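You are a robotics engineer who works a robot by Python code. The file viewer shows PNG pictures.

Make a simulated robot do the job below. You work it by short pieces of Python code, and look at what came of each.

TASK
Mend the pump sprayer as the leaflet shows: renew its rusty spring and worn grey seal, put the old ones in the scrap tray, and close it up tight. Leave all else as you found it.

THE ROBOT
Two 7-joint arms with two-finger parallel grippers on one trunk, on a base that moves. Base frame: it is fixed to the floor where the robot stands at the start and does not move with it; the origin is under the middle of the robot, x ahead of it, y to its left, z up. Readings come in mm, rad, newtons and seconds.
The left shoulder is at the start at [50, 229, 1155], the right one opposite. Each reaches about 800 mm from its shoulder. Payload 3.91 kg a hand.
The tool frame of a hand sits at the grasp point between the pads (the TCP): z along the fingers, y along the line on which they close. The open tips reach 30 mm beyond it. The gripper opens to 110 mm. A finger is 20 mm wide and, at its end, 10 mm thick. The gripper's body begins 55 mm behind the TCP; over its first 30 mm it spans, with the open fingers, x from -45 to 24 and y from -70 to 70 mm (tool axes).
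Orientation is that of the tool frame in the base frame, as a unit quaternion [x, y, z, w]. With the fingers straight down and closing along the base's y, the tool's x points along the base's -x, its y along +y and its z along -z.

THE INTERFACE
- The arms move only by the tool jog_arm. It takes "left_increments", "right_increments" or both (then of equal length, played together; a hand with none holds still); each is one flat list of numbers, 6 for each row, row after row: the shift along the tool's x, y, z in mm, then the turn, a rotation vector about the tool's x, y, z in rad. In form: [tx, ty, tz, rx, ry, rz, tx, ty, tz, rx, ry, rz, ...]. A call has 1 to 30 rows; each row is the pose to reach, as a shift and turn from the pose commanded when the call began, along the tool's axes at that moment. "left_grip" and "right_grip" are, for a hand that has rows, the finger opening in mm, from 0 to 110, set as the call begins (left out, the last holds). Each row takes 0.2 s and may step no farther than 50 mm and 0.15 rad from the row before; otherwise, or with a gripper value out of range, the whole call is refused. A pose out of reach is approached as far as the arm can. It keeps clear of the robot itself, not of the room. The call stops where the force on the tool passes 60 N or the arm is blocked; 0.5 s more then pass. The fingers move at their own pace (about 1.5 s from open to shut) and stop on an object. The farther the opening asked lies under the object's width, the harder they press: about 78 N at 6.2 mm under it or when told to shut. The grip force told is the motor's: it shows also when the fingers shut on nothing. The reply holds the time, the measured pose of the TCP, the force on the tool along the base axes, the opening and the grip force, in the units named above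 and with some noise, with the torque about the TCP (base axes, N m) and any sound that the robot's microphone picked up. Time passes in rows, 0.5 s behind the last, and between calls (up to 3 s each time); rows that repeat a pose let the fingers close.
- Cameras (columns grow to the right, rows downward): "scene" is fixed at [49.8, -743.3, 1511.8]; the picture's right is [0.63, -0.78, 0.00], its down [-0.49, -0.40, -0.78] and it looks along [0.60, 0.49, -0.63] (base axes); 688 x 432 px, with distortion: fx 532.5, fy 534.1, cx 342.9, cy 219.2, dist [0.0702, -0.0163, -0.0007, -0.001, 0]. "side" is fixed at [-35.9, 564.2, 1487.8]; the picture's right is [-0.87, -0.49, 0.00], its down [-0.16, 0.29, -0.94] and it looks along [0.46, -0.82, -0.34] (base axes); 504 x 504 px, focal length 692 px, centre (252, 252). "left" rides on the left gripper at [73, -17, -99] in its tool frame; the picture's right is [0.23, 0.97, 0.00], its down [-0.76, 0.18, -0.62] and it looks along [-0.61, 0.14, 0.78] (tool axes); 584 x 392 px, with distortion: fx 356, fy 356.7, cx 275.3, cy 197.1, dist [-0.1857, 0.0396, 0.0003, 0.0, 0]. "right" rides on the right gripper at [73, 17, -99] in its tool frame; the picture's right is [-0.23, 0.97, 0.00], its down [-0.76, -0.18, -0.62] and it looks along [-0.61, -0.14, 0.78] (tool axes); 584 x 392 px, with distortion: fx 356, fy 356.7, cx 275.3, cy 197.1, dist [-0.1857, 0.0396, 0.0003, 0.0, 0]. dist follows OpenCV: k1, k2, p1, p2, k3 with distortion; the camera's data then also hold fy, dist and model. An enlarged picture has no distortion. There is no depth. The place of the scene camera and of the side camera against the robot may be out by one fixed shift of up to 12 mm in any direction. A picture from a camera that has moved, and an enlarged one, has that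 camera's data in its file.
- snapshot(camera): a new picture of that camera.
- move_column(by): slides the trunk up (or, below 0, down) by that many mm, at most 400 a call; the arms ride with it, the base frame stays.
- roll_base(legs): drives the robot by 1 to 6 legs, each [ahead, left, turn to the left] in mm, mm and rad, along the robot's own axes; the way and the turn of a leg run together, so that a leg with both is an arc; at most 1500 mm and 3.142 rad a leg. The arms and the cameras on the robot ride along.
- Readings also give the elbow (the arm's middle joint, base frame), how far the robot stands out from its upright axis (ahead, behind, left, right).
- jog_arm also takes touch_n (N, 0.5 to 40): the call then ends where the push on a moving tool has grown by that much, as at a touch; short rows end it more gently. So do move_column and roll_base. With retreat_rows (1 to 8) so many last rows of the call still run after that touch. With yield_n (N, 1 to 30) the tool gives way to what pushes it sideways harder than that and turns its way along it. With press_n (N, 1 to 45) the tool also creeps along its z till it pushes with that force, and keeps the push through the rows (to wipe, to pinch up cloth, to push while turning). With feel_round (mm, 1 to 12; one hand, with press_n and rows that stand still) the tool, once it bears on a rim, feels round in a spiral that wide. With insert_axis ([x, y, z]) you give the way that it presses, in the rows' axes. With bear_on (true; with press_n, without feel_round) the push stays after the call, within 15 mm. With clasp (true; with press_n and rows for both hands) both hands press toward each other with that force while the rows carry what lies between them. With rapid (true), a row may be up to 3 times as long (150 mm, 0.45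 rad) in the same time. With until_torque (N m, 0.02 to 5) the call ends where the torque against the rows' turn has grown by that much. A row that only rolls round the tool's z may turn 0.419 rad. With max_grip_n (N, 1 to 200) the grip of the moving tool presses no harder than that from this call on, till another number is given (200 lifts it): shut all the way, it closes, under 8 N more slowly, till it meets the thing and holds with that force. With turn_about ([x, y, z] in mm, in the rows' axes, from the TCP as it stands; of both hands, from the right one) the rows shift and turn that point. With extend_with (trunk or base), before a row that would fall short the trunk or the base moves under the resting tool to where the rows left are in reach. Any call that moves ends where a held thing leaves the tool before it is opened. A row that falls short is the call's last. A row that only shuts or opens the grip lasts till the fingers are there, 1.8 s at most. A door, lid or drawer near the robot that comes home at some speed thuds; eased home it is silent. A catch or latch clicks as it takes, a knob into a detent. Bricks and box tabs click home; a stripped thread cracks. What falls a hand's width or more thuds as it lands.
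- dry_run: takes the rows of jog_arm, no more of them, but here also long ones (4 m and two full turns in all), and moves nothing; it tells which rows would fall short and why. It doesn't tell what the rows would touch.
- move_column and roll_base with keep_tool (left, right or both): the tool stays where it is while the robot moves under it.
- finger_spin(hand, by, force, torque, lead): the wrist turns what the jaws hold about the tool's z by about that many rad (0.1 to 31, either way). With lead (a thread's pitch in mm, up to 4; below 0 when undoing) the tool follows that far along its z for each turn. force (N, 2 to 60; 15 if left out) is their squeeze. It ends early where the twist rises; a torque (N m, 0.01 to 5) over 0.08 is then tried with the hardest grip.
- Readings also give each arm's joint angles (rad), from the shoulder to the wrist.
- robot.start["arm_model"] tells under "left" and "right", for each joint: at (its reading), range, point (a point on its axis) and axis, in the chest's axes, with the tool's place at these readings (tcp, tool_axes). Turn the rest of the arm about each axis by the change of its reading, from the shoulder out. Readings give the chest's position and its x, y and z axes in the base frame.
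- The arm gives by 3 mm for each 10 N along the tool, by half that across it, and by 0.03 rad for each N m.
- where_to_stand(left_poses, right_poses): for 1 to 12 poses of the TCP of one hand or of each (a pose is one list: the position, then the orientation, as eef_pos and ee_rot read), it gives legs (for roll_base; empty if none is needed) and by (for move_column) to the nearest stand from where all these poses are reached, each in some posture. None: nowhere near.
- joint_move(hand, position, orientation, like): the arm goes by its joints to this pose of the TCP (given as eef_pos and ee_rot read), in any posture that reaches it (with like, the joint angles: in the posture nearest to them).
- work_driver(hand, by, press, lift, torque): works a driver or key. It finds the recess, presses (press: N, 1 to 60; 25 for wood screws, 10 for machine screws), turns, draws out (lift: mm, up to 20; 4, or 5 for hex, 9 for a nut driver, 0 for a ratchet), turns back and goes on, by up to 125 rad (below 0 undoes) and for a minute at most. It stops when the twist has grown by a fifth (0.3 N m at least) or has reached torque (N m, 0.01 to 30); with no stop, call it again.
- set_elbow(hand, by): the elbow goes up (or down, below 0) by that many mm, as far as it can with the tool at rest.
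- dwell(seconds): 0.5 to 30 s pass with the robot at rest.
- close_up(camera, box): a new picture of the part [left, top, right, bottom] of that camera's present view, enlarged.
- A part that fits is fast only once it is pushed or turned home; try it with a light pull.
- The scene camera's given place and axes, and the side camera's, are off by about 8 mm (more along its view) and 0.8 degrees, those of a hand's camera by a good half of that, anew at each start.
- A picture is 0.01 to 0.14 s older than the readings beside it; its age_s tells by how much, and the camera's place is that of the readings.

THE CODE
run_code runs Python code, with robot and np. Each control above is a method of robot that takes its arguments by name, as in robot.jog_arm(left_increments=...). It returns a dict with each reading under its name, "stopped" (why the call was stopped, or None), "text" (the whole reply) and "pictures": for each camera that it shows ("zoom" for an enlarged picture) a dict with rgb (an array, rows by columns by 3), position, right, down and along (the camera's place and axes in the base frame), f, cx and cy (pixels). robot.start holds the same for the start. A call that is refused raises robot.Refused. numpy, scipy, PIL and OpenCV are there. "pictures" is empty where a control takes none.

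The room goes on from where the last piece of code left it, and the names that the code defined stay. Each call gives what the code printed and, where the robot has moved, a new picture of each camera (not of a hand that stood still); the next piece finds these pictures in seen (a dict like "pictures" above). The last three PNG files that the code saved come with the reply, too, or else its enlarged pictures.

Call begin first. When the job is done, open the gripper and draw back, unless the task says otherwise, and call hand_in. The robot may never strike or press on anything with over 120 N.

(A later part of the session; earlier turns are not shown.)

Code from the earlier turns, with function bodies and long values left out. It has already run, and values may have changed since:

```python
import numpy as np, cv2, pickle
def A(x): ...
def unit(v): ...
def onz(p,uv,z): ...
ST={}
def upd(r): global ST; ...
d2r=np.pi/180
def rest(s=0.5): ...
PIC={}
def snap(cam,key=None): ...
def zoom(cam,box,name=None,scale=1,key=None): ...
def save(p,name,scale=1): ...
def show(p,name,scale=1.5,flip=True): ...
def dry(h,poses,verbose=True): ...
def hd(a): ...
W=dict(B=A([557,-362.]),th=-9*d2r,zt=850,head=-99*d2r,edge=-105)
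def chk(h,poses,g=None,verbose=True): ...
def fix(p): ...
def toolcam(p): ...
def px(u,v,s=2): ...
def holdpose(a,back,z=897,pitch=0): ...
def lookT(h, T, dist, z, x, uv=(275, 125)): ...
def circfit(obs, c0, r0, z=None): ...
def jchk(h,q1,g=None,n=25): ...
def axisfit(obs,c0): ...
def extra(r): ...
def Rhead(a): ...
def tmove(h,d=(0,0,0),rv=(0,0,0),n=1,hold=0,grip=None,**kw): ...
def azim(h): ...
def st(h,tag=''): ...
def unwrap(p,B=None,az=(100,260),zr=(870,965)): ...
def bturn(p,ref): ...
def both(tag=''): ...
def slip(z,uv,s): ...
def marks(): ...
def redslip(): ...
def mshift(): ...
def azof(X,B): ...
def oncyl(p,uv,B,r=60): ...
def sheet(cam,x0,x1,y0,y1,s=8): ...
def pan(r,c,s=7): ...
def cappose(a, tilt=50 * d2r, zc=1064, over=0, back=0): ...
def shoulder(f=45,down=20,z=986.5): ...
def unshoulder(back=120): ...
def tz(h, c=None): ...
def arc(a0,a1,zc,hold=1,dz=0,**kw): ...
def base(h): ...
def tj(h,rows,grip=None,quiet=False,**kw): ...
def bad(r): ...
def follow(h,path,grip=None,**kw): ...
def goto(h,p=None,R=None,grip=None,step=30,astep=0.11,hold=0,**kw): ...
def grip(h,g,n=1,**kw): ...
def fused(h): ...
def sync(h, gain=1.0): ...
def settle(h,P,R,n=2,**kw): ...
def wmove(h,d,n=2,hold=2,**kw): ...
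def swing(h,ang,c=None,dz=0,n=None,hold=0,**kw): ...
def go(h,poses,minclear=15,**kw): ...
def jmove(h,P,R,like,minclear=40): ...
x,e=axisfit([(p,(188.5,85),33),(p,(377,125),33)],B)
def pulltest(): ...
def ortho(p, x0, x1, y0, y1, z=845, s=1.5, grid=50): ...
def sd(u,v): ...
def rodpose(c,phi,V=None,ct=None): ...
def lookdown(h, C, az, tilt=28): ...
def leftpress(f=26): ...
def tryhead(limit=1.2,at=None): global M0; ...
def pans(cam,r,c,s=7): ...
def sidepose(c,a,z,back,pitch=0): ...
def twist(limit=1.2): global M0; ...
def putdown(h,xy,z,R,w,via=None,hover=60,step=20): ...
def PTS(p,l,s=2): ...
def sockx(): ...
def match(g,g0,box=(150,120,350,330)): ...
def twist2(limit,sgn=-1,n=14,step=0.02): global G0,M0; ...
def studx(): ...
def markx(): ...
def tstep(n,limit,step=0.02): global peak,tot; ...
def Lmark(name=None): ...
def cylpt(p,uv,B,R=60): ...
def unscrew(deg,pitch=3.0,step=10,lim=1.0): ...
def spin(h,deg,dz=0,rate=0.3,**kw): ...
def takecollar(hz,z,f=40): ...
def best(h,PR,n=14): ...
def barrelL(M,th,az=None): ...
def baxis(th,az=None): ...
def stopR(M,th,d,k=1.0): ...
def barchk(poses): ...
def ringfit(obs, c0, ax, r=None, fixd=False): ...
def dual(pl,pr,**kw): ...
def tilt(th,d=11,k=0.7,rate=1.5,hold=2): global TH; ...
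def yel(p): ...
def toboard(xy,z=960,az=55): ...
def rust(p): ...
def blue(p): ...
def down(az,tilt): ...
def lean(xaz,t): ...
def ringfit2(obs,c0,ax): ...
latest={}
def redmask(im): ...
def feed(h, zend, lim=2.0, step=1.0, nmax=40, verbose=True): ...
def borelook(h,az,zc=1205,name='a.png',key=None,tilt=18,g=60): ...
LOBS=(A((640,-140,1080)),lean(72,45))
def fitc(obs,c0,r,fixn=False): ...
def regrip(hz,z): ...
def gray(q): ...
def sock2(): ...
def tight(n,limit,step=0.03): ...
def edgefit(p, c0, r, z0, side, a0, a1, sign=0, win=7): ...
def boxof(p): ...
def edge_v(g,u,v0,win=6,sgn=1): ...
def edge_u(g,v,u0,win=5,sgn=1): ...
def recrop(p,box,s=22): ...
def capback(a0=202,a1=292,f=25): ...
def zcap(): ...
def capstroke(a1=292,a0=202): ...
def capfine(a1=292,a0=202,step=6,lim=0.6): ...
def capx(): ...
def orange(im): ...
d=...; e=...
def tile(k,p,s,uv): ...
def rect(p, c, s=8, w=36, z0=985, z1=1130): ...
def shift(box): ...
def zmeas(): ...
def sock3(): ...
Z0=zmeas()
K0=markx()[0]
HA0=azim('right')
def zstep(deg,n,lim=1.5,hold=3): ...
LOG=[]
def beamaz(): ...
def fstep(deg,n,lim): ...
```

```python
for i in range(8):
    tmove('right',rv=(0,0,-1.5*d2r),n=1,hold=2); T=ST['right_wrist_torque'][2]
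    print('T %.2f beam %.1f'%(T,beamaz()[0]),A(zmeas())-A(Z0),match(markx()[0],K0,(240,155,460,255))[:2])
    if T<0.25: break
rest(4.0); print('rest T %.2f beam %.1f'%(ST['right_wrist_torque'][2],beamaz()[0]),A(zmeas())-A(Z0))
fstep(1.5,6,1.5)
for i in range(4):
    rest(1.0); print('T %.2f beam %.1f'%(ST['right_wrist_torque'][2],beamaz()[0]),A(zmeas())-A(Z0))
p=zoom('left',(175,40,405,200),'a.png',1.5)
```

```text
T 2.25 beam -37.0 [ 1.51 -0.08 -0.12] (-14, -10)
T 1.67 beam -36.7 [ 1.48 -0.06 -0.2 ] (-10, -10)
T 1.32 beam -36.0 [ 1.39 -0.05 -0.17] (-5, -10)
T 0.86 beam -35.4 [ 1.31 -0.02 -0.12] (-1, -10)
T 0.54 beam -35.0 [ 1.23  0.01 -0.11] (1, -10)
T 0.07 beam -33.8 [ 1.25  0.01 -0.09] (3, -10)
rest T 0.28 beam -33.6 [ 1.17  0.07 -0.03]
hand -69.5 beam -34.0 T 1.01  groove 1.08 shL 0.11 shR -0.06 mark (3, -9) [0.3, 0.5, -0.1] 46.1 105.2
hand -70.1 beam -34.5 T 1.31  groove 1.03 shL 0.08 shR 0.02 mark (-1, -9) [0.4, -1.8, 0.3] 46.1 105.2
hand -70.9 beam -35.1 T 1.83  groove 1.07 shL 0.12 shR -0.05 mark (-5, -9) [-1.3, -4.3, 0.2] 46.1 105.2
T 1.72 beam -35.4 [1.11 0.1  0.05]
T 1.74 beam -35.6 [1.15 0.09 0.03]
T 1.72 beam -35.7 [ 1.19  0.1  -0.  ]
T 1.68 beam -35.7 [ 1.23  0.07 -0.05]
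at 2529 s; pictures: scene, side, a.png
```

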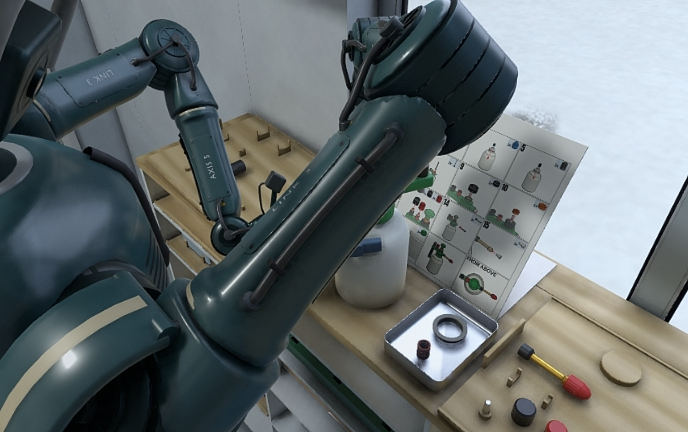

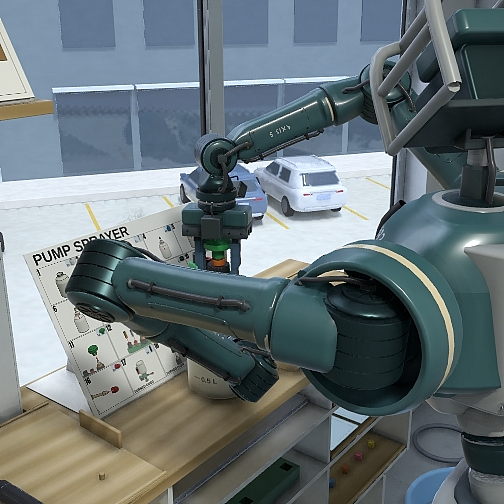

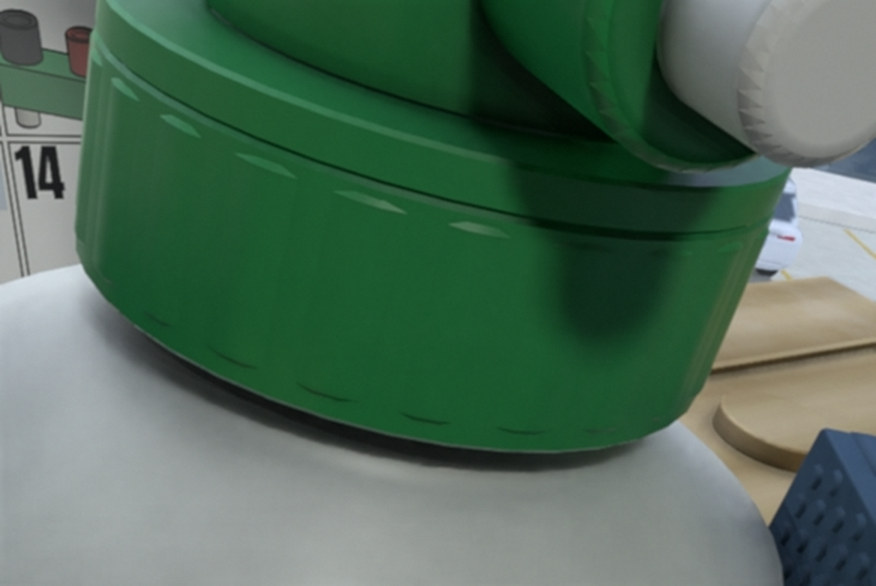

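```python
for i in range(8):
    tmove('right',rv=(0,0,-1.2*d2r),n=1,hold=2); T=ST['right_wrist_torque'][2]
    if T<0.2: break
rest(); print('T',ST['right_wrist_torque'],beamaz())
p=zoom('side',(182,365,222,405),'a.png',1,key='Lm8')
B=A([567.5,-376.3]); W['B']=B
r=upd(robot.set_elbow(hand='left',by=-90))
unshoulder(back=72); sync('left'); both(); print(beamaz())
p=zoom('left',(130,150,260,270),'b.png',1,key='Lm9')
```

```text
T [0.05, 0.06, 0.04] (np.float64(-33.68152381280221), np.float64(48.05660316425145))
 r p [ 568.9 -375.8 1072.9] az -69.3 F [-0.2 -0.5  3. ] T [ 0.1   0.02 -0.01] gap 46.1 gf 70.7 q7 2.028
      left F [-0.4  0.3  0.3] T [-0.03  0.01  0.  ] 109.7 0.2 [ 516.  -326.3  988.1]
(np.float64(-33.781301266253834), np.float64(48.06989234072527))
at 2540 s; pictures: scene, left, side, a.png, b.png
```

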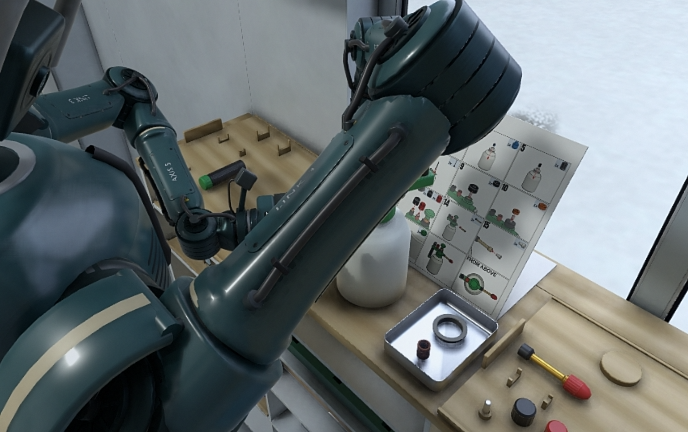

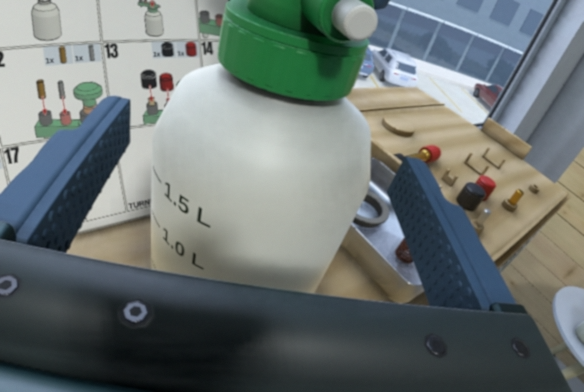

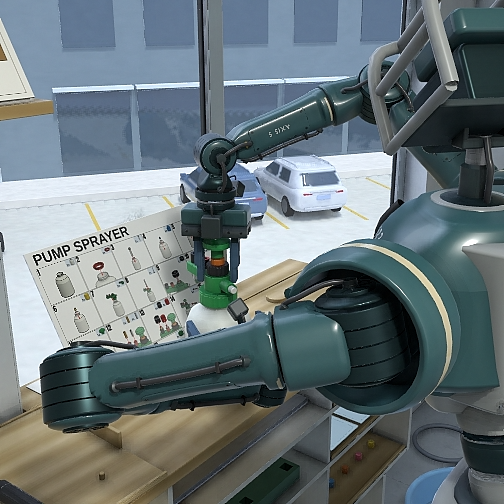

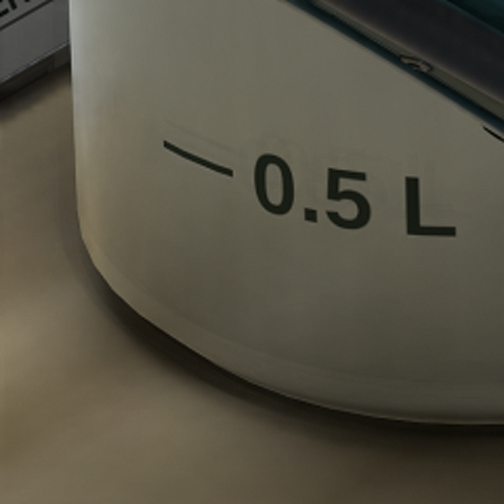

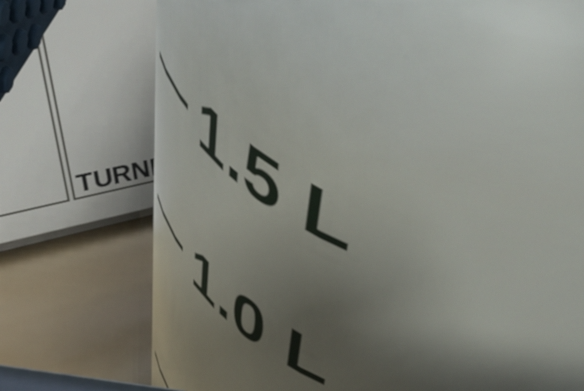

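```python
print(cylpt(fix(PIC['Lm8']),(407,233),A([568.5,-378])),cylpt(fix(PIC['Lm9']),(306,229),A([570,-378])))
wmove('right',(0,0,6),n=3,hold=2); rest(); st('right')
r=spin('right',97,rate=0.12); rest(); st('right')
P,R=fused('right')
r=goto('right',A([566,-374,P[2]]),None,step=2,hold=1); rest()
r=wmove('right',(0,0,-8),n=8,hold=1,touch_n=3,quiet=True); rest(); st('right',str(bool(r['stopped'])))
print(beamaz())
p=zoom('scene',(310,170,440,320),'a.png',1.3)
```

```text
(np.float64(112.4129315224702), np.float64(874.6586046004924)) (np.float64(112.22314128883423), np.float64(948.249196245226))
 r p [ 570.7 -376.6 1076.4] az -69.3 F [ 0.1 -0.2 -4.1] T [ 0.    0.   -0.02] gap 46.0 gf 70.4 q7 2.025
 r p [ 570.1 -375.9 1076.6] az 27.8 F [-0.8  1.  -3.1] T [-0.04 -0.04  0.01] gap 46.0 gf 70.8 q7 0.457
True r p [ 567.6 -374.5 1073.9] az 27.8 F [-0.6  0.2  0.9] T [-0.08  0.04  0.03] gap 46.0 gf 70.6 q7 0.468
(np.float64(60.01639145466814), np.float64(47.620176546308365))
at 2550 s; pictures: scene, right, side, a.png
```

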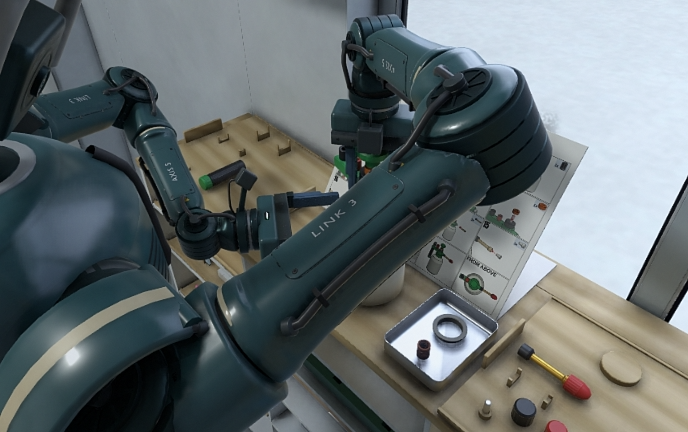

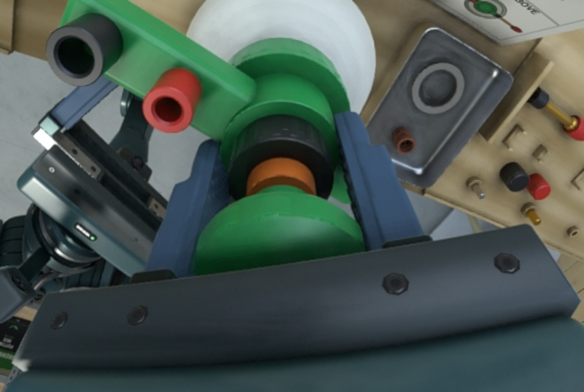

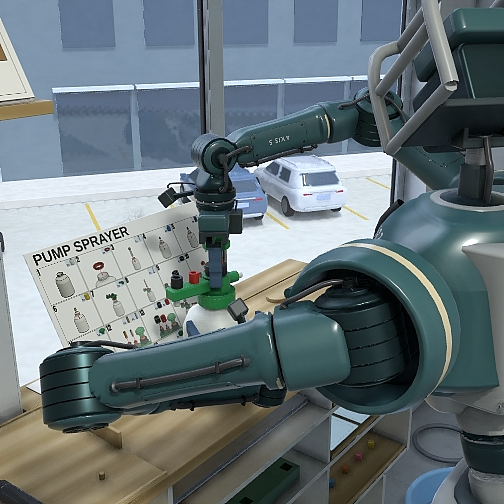

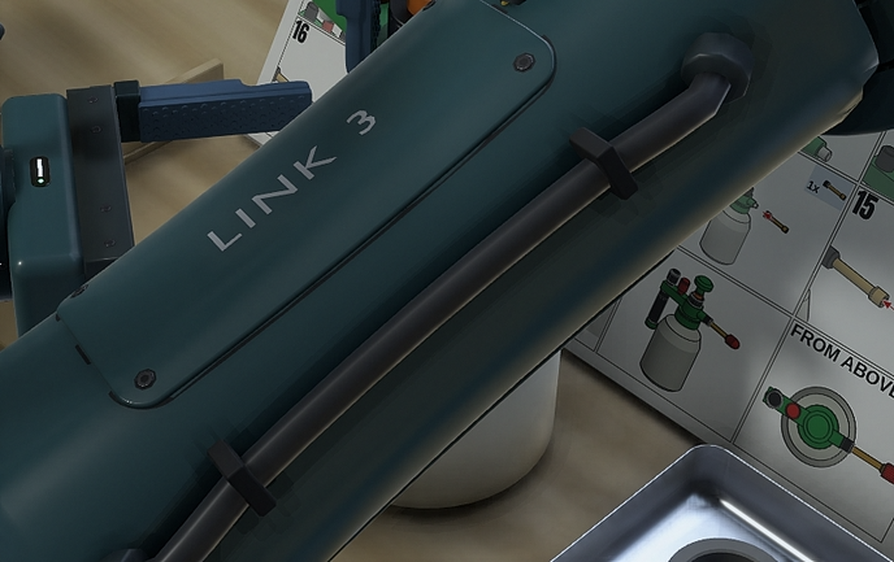

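```python
import inspect
rest(); st('right'); st('left')
r=grip('right',52,n=6,max_grip_n=8); st('right'); print(extra(r))
r=grip('right',62,n=4); st('right'); print(extra(r))
print(beamaz())
```

```text
# obst def obst(P):
    B=W['B']; B3=A([*B,0]); Q=(P-A([560,-365.8,0]))@Rz(W['th']); zt=W['zt']; o={}
    o['table']=np.minimum(sd_box(Q,(-108,-720,0),(400,720,zt)),np.minimum(sd_box(Q,(-105,232,0),(200,640,zt+8)),sd_box(Q,(-105,-660,0),(200,-232,zt+8))))
    o['fence']=np.minimum(sd_box(Q,(-15,228,0),(105,248,zt+32)),sd_box(Q,(-15,-255,0),(105,-230,zt+32)))
    if W.get('tray',True): o['tray']=sd_box(Q,(-85,-230,0),(70,-115,zt+30))
    o['wall']=345-Q[:,0]
    a=np.arctan2(175,250); L=(Q-A([85,0,zt]))@Ry(a)
    o['leaf']=sd_box(L,(0,-225,0),(100,225,315))
    o['bottle']=np.minimum(sd_cyl(P,B,60,0,975),sd_cyl(P,B,52,0,1003))
    if W['head'] is not None:
        l=hd(W['head'])
        o['collar']=sd_cyl(P,B,33,0,1028)
        o['knob']=sd_cyl(P,B,24,1000,1123)
        o['lance']=sd_seg(P,B3+Z*1042,B3+Z*1042+l*140,14)
        o['handle']=np.minimum(sd_cyl(P,B3-l*81,15,928,1086),np.minimum(sd_cyl(P,B3-l*47,13,1030,1086),sd_seg(P,B3+Z*1043,B3+Z*1043-l*85,13)))
    else: o['neck']=sd_cyl(P,B,W.get('neckr',29),0,W.get('neckz',1040))
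    for k in W.get('skip',()): o.pop(k,None)
    return o
# follow def follow(h,path,grip=None,**kw):
    r=None
    for i in range(0,len(path),30):
        p0,R0=base(h)
        r=tj(h,A(torows(p0,R0,path[i:i+30])).reshape(-1,6),grip if i==0 else None,**kw)
        if bad(r): break
    return r
# tj def tj(h,rows,grip=None,quiet=False,**kw):
    p0,R0=base(h)
    a={h+'_increments':[float(x) for r in rows for x in r]}
    if grip is not None: a[h+'_grip']=grip
    r=upd(robot.jog_arm(**a,**kw)); ex=extra(r)
    if (r['stopped'] or ex) and not quiet: print('  !',h,[l[:230] for l in ex] or r['stopped'])
    if r['stopped'] or any('out of reach' in l for l in ex) or any(k in kw for k in('press_n','yield_n','turn_about','extend_with')): CMD[h]=None
    else:
        v=A(rows[-1]); CMD[h]=(p0+R0@v[:3],R0@RV(v[3:]))
    return r
# rest def rest(s=0.5): return upd(robot.dwell(seconds=s))
# handpts def handpts(h,g):
    sy=17 if h=='right' else -17
    d={'fing':np.r_[boxpts((-10,10),(g/2,g/2+10),(0,30),5),boxpts((-10,10),(-g/2-10,-g/2),(0,30),5),boxpts((-11,11),(g/2,g/2+17),(-55,0),6),boxpts((-11,11),(-g/2-17,-g/2),(-55,0),6)],
       'body':np.r_[boxpts((-45,24),(-70,70),(-85,-55)),boxpts((-45,35),(-70,70),(-125,-85))],
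       'cam':boxpts((58,105),(sy-22,sy+22),(-135,-80)),
       'wrist':np.array([[48*np.cos(a),48*np.sin(a),z] for a in np.arange(0,6.28,.4) for z in range(-240,-120,15)])}
    return d
# clear def clear(h,P,R,g=110,q=None):
    out=[]; parts={k:A(P)+v@R.T for k,v in handpts(h,g).items()}
    for k,v in parts.items():
        for n,d in obst(v).items(): out.append((float(d.min()),k,n))
    if q is not None:
        pts=fk(h,q,None,True)[2]
        for k,a,b,r in(('fore',pts[3],pts[5],55),('upper',pts[1],pts[3],65)):
            v=a+(b-a)*np.linspace(0,1,12)[:,None]
            for n,d in obst(v).items(): out.append((float(d.min())-r,k,n))
    return sorted(out)
 r p [ 567.6 -374.5 1073.9] az 27.8 F [ 0.3  0.9 -0.3] T [-0.08  0.02  0.03] gap 46.0 gf 70.3 q7 0.468
 l p [ 517.5 -325.7  987.1] az -40.3 F [-0.4 -0.2 -0.4] T [ 0.02 -0.02 -0.01] gap 109.7 gf 0.1 q7 -1.258
 r p [ 565.9 -373.8 1074. ] az 27.8 F [-1.4 -0.1 -0.1] T [ 0.    0.04 -0.01] gap 52.0 gf 0.1 q7 0.471
[]
 r p [ 565.9 -373.9 1074. ] az 27.8 F [0.9 0.8 0.7] T [0.01 0.02 0.02] gap 61.9 gf 0.0 q7 0.471
[]
(np.float64(57.42324081658211), np.float64(49.25506555669885))
at 2554 s; pictures: scene, right, side
```

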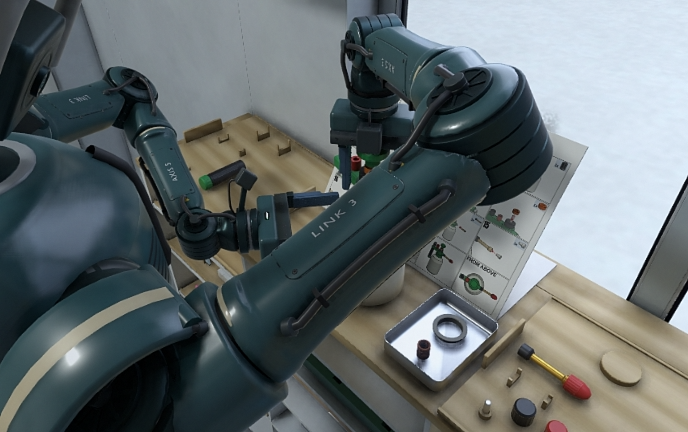

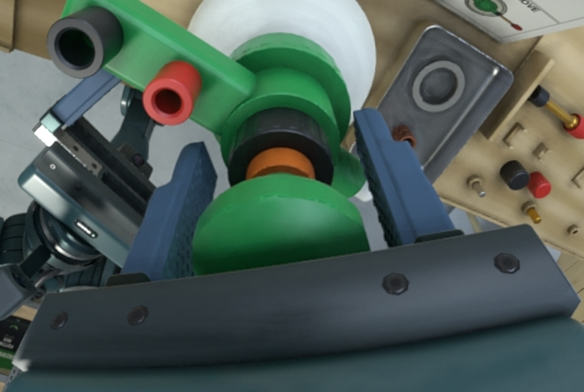

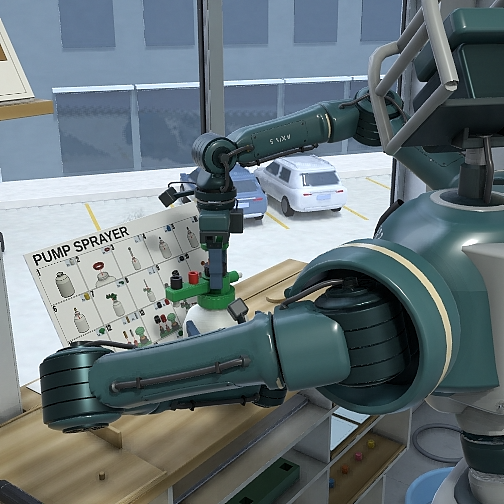

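```python
grip('right',68,n=2)
sync('right')
P,R=base('right')
r=goto('right',P+A([0,0,95]),R,step=10,touch_n=3); st('right'); print(extra(r))
rest()
p=snap('right','top1'); show(p,'top1.png',2)
```

```text
r p [ 566.4 -374.2 1170.6] az 27.8 F [ 0.2 -0.2 -0.5] T [-0.02 -0.01  0.01] gap 67.9 gf 0.0 q7 0.407
[]
at 2560 s; pictures: scene, right, side, top1.png
```

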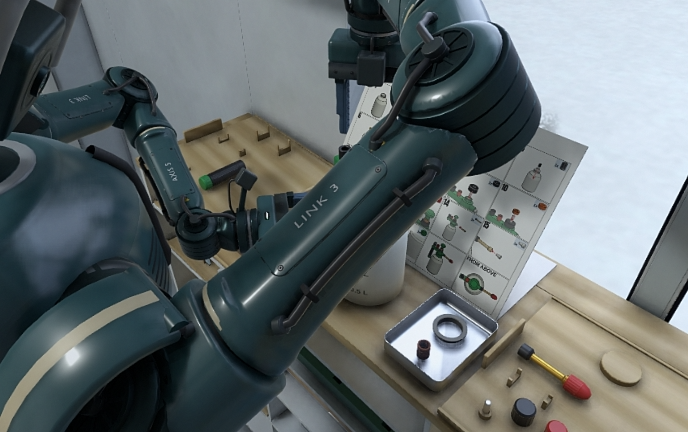

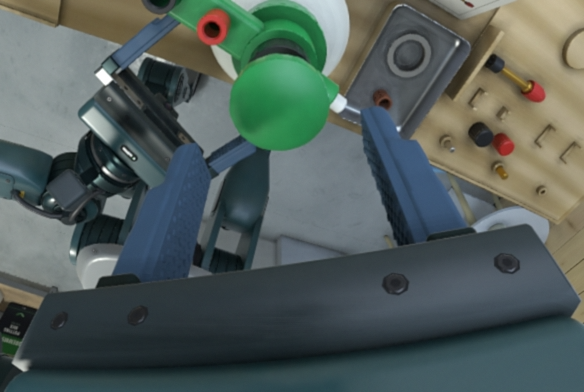

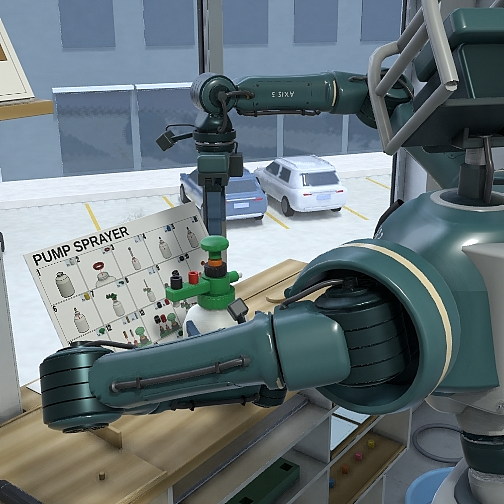

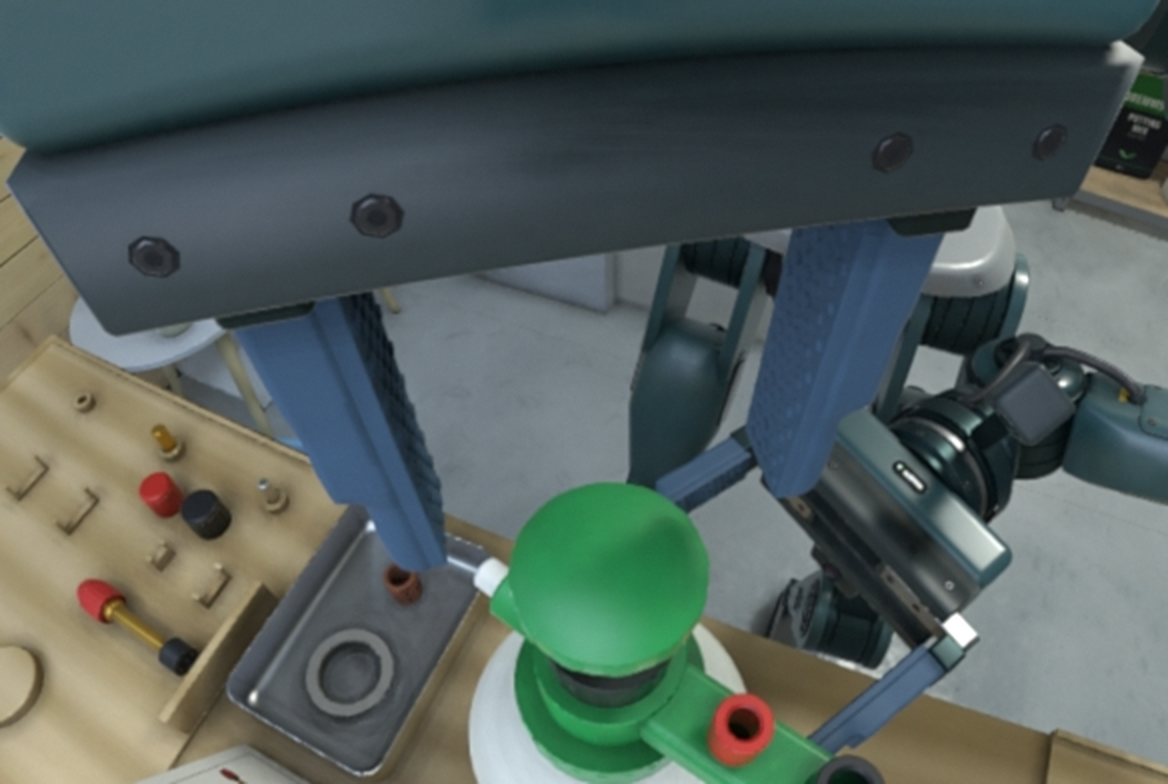

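```python
W['B']=B=A([566.,-374.]); W['head']=(58-180)*d2r; W['skip']=('lance','handle')
P=A([*(B+hd(58*d2r)[:2]*60),1165]); R=Rhead(58*d2r)
chk('right',[(P,R)]); print(dry('right',[(P,R)]))
go('right',[(P,R)],minclear=8); settle('right',P,R)
p=snap('right','top2'); show(p,'top2.png',2)
z=zoom('right',(140,0,420,188),'z.png',2,'top2z')
```

```text
chk [ 598. -323. 1165.] clear 16 fing/knob ikerr 0 [ 2.08  0.03 -1.77  1.08 -1.04  1.66 -0.14]
dry: every row is in reach
True
at 2564 s; pictures: scene, right, side, top2.png, z.png
```

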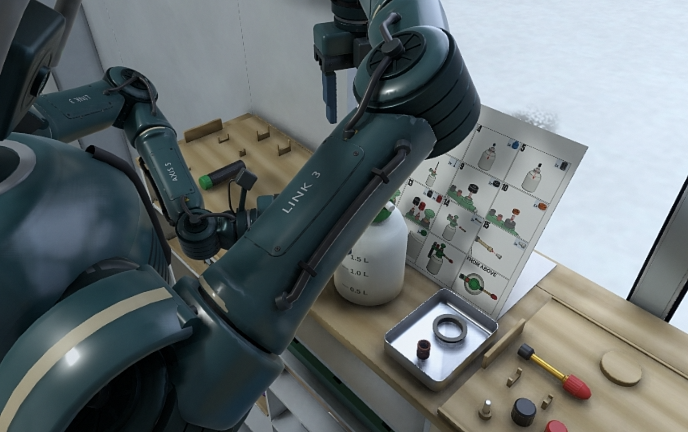

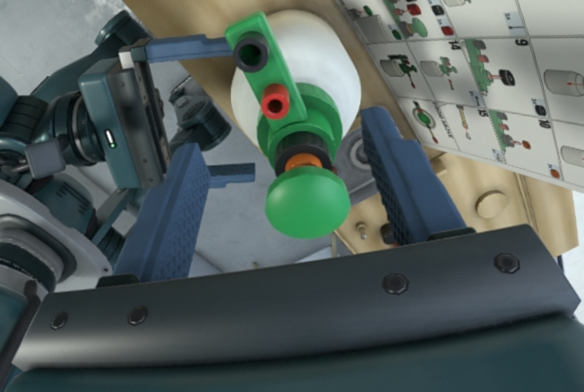

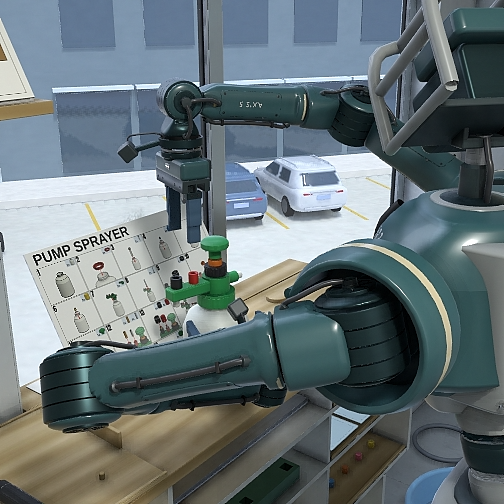

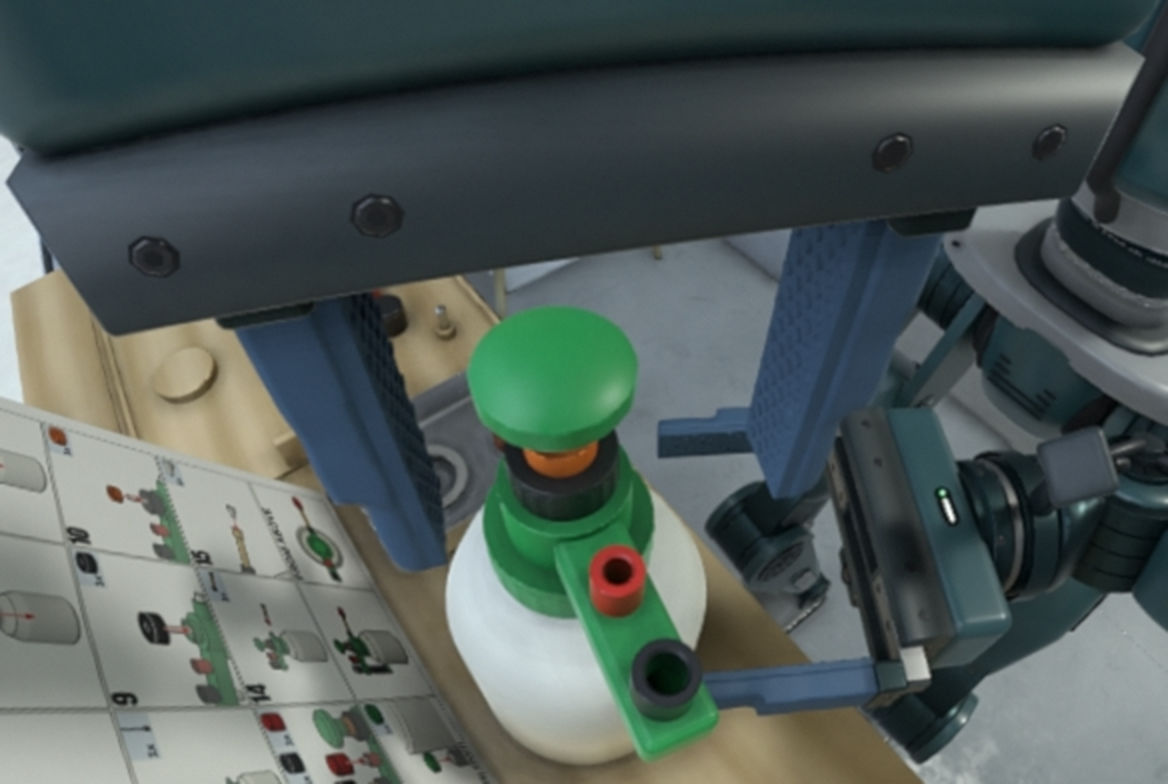

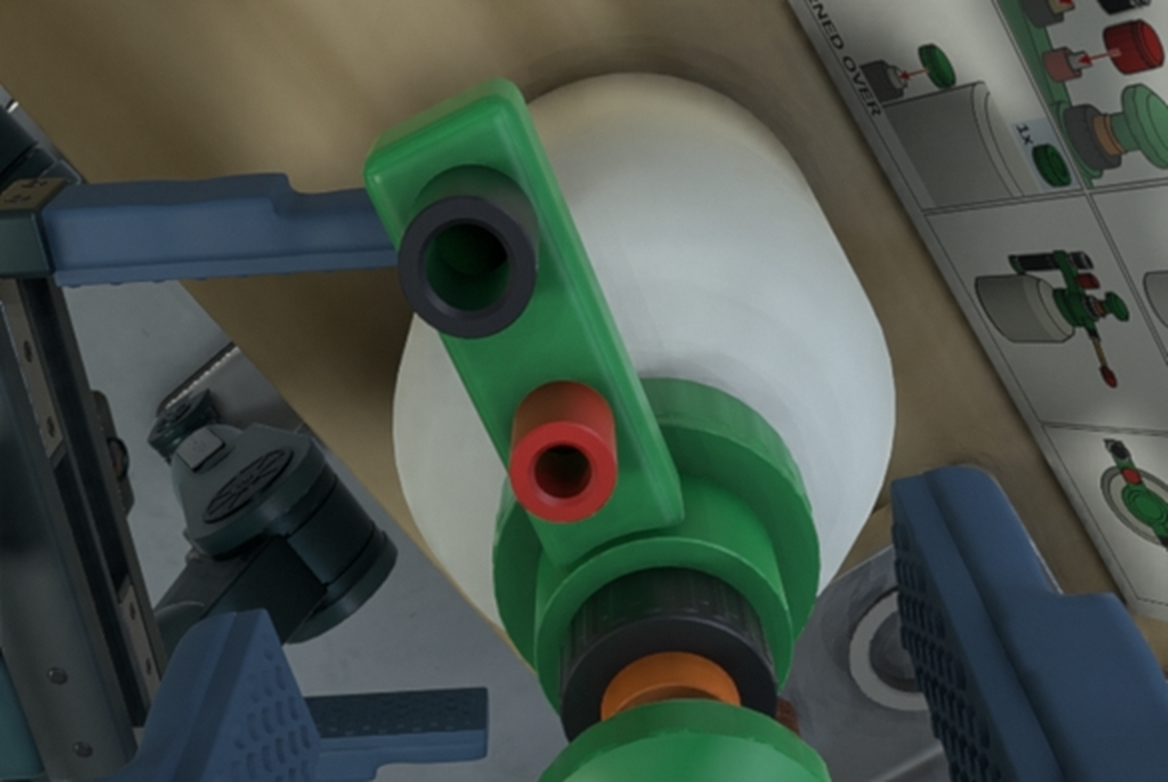

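```python
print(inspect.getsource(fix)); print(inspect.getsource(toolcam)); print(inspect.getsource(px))
p=fix(PIC['top2z'])
blk=[(398,266),(468,196),(537,266),(468,337),(420,217),(517,217),(517,316),(419,315)]
red=[(510,470),(563,418),(616,470),(563,522)]
for nm,pp,r0 in(('blk',blk,10),('red',red,8)):
    x,e=circfit([(p,px(u,v,2)) for u,v in pp],A([600,-320,1071]),r0,1071); print(nm,x,e)
    globals()['S_'+nm]=x[:2]
d=S_blk-S_red; print('az',np.degrees(np.arctan2(d[1],d[0])),np.linalg.norm(d), 'axis',S_red-unit(d)*47)
hb=[(537,648),(556,592),(600,552),(668,537),(735,560),(778,610),(791,660)]
x,e=circfit([(p,px(u,v,2)) for u,v in hb],A([566,-374,1056]),24,1056); print(x,e)
```

```text
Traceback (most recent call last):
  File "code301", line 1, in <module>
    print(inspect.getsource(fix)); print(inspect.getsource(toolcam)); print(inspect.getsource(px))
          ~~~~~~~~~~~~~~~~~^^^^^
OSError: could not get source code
at 2564 s; pictures: none, as the robot has not moved
```

```python
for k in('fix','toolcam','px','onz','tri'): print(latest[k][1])
p=fix(PIC['top2z'])
blk=[(398,266),(468,196),(537,266),(468,337),(420,217),(517,217),(517,316),(419,315)]
red=[(510,470),(563,418),(616,470),(563,522)]
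for nm,pp,r0 in(('blk',blk,10),('red',red,8)):
    x,e=circfit([(p,px(u,v,2)) for u,v in pp],A([600,-320,1071]),r0,1071); print(nm,x,e)
    globals()['S_'+nm]=x[:2]
d=S_blk-S_red; print('az',np.degrees(np.arctan2(d[1],d[0])),np.linalg.norm(d), 'axis',S_red-unit(d)*47)
hb=[(537,648),(556,592),(600,552),(668,537),(735,560),(778,610),(791,660)]
x,e=circfit([(p,px(u,v,2)) for u,v in hb],A([566,-374,1056]),24,1056); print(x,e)
```

```text
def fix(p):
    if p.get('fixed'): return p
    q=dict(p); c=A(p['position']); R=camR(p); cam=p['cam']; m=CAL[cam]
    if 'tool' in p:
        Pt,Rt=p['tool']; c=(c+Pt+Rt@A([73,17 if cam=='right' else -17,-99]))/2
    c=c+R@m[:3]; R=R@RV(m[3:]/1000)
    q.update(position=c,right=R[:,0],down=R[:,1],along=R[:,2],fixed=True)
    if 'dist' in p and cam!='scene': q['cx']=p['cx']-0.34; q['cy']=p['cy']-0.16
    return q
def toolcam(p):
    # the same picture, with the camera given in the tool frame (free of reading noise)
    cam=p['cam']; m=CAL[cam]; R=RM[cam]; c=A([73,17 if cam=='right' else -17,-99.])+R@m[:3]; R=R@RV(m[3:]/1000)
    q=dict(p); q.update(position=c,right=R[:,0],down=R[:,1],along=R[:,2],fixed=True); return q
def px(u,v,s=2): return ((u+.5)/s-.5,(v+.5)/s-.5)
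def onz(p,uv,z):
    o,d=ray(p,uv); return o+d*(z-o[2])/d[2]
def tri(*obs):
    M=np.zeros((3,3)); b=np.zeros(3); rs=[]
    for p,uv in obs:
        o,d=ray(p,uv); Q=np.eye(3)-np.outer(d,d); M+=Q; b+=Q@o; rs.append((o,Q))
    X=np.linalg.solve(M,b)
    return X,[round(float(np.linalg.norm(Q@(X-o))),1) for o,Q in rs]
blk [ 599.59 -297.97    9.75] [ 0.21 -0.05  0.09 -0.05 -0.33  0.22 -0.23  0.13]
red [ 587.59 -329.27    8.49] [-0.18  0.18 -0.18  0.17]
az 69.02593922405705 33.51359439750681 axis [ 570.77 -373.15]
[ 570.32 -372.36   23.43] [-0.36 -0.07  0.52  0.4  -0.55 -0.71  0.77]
at 2564 s; pictures: none, as the robot has not moved
```

```python
W['B']=B=A([570.4,-372.5]); W['head']=(69-180)*d2r
print(type(LOBS), len(LOBS))
try:
    for o in (LOBS.items() if isinstance(LOBS,dict) else LOBS): print(str(o)[:300])
except Exception as e: print(e)
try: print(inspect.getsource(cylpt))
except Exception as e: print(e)
print(list(PIC.keys()))
z=zoom('scene',(315,210,425,310),'z.png',2,'Lnow')
```

```text
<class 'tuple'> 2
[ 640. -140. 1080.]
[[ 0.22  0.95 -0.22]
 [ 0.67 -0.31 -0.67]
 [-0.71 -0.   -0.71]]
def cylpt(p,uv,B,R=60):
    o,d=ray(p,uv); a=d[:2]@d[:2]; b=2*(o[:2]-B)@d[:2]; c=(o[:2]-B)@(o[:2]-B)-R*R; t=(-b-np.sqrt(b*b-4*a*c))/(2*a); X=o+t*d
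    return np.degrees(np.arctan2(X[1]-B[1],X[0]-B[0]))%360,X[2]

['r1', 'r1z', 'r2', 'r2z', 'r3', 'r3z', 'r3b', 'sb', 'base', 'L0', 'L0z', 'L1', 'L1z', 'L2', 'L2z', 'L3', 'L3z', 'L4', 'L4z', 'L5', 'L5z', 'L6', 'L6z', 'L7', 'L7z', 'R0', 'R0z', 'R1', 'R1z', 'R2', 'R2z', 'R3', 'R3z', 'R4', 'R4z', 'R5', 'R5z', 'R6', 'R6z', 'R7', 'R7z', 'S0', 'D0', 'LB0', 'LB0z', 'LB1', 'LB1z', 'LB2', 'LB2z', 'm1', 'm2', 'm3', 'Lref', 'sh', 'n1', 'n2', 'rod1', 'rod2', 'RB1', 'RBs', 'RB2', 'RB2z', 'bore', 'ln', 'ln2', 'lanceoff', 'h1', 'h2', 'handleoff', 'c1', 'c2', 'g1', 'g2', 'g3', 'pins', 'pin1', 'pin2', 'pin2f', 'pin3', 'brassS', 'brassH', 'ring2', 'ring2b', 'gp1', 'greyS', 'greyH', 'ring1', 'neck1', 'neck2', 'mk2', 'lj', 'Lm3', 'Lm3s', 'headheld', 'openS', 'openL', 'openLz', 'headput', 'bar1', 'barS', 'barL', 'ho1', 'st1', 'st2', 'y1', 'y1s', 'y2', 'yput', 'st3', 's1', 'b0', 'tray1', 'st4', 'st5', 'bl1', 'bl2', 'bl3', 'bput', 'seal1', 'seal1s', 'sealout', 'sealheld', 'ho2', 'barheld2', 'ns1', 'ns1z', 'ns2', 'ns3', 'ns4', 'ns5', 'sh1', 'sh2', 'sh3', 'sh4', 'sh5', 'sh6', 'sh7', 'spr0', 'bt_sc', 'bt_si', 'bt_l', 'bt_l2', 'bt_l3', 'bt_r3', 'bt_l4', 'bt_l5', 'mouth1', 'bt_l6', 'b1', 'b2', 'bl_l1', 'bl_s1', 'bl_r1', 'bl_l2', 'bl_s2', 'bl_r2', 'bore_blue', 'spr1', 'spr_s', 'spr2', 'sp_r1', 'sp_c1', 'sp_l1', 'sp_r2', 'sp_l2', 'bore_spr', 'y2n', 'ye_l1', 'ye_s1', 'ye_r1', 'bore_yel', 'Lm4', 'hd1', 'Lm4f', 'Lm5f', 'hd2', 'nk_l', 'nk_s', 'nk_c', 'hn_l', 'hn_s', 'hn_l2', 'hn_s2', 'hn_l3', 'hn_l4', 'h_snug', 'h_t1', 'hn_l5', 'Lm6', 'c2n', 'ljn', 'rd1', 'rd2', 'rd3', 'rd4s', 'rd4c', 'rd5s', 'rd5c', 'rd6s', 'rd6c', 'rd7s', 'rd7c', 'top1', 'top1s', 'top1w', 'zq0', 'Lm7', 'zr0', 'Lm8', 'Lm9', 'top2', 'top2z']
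at 2564 s; pictures: z.png
```

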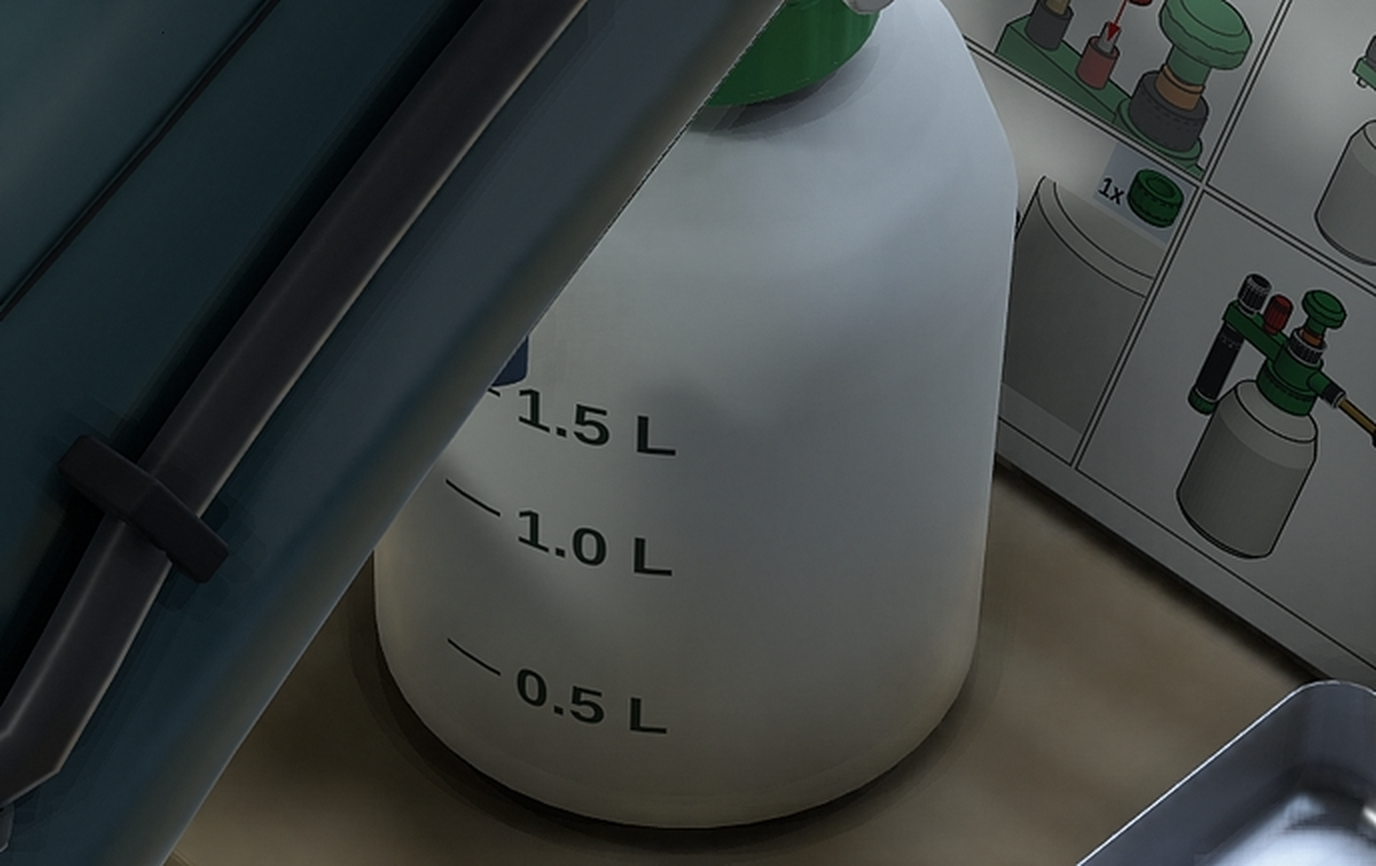

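```python
p=fix(PIC['Lnow'])
for uv in[(638,452),(634,572),(630,730),(676,455),(500,515),(500,674)]: print(uv,cylpt(p,px(*uv,2),B))
p0=dict(robot.start['pictures']['scene']); p0['cam']='scene'
im=p0['rgb'][170:330,290:450]; save(np.ascontiguousarray(im),'s0.png',7)
```

```text
(638, 452) (np.float64(208.85522307152075), np.float64(946.4354514013581))
(634, 572) (np.float64(208.70213339863204), np.float64(916.2729190479017))
(630, 730) (np.float64(208.715964752542), np.float64(874.3609350138004))
(676, 455) (np.float64(215.26878367733192), np.float64(946.4445193005821))
(500, 515) (np.float64(183.53773095029018), np.float64(920.7457467372618))
(500, 674) (np.float64(183.5201457819853), np.float64(878.7750339311772))
at 2564 s; pictures: s0.png
```

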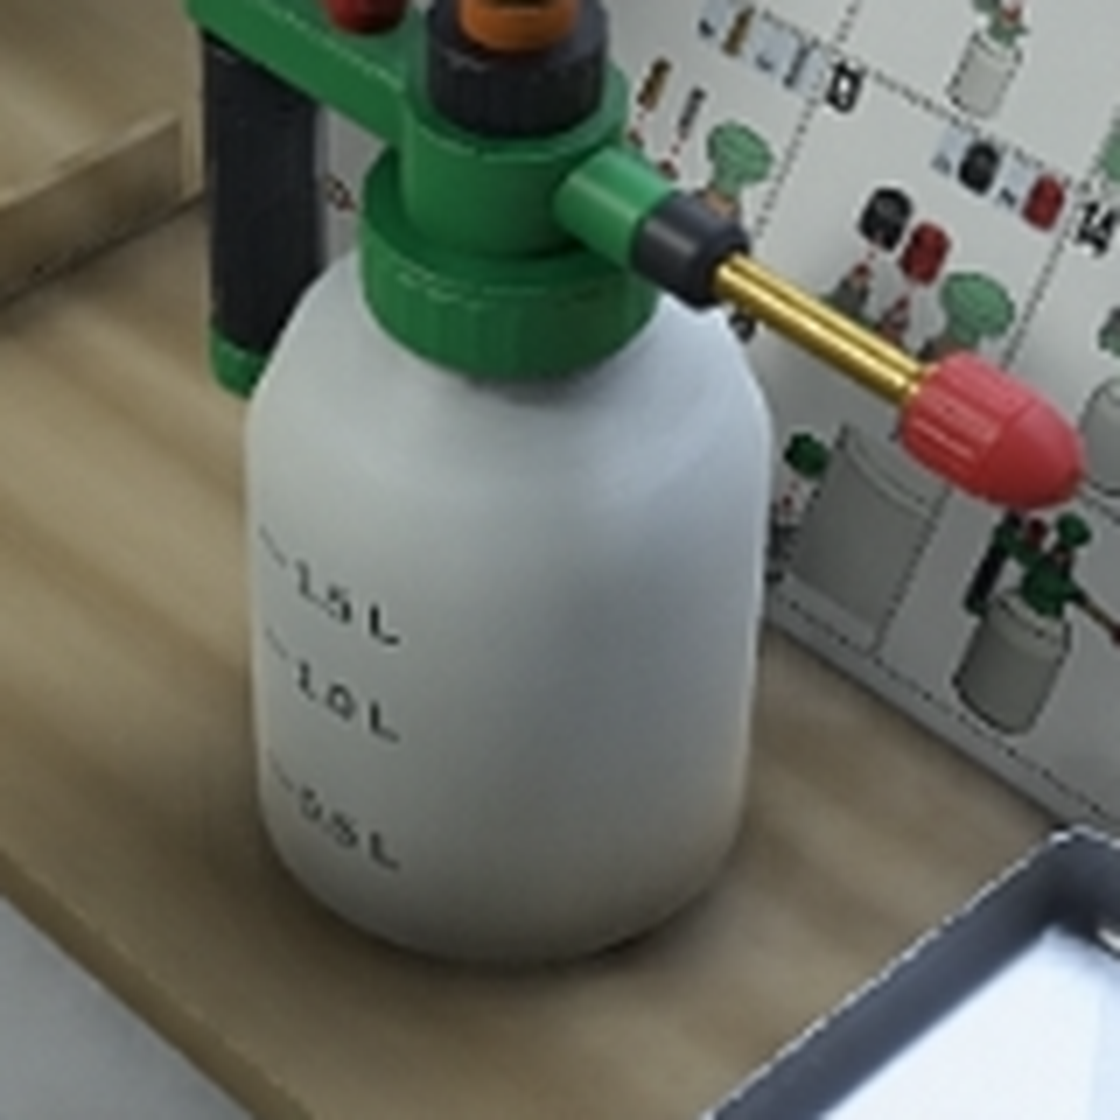

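```python
keys=['Lm6','c2n','top1s','top1w','zq0','Lm7','zr0','Lm8','Lm9']
ims=[]
for k in keys:
    p=PIC[k]; im=p['rgb']; h,w=im.shape[:2]; s=min(480/w,340/h); im=cv2.resize(im,None,fx=s,fy=s,interpolation=cv2.INTER_AREA)
    c=np.zeros((340,480,3),np.uint8); c[:im.shape[0],:im.shape[1]]=im; cv2.putText(c,k,(5,20),0,0.7,(255,255,0),2); ims.append(c)
    print(k,p['cam'],p['rgb'].shape,p.get('tool',[None])[0])
save(np.vstack([np.hstack(ims[i:i+3]) for i in(0,3,6)]),'m.png')
```

```text
Lm6 side (504, 504, 3) None
c2n side (504, 504, 3) None
top1s side (504, 504, 3) None
top1w side (504, 504, 3) None
zq0 left (391, 584, 3) [ 548.  -359.4  986.1]
Lm7 side (504, 504, 3) None
zr0 right (391, 584, 3) [ 567.9 -375.7 1072.8]
Lm8 side (504, 504, 3) None
Lm9 left (391, 584, 3) [ 516.  -326.3  988.1]
at 2564 s; pictures: m.png
```

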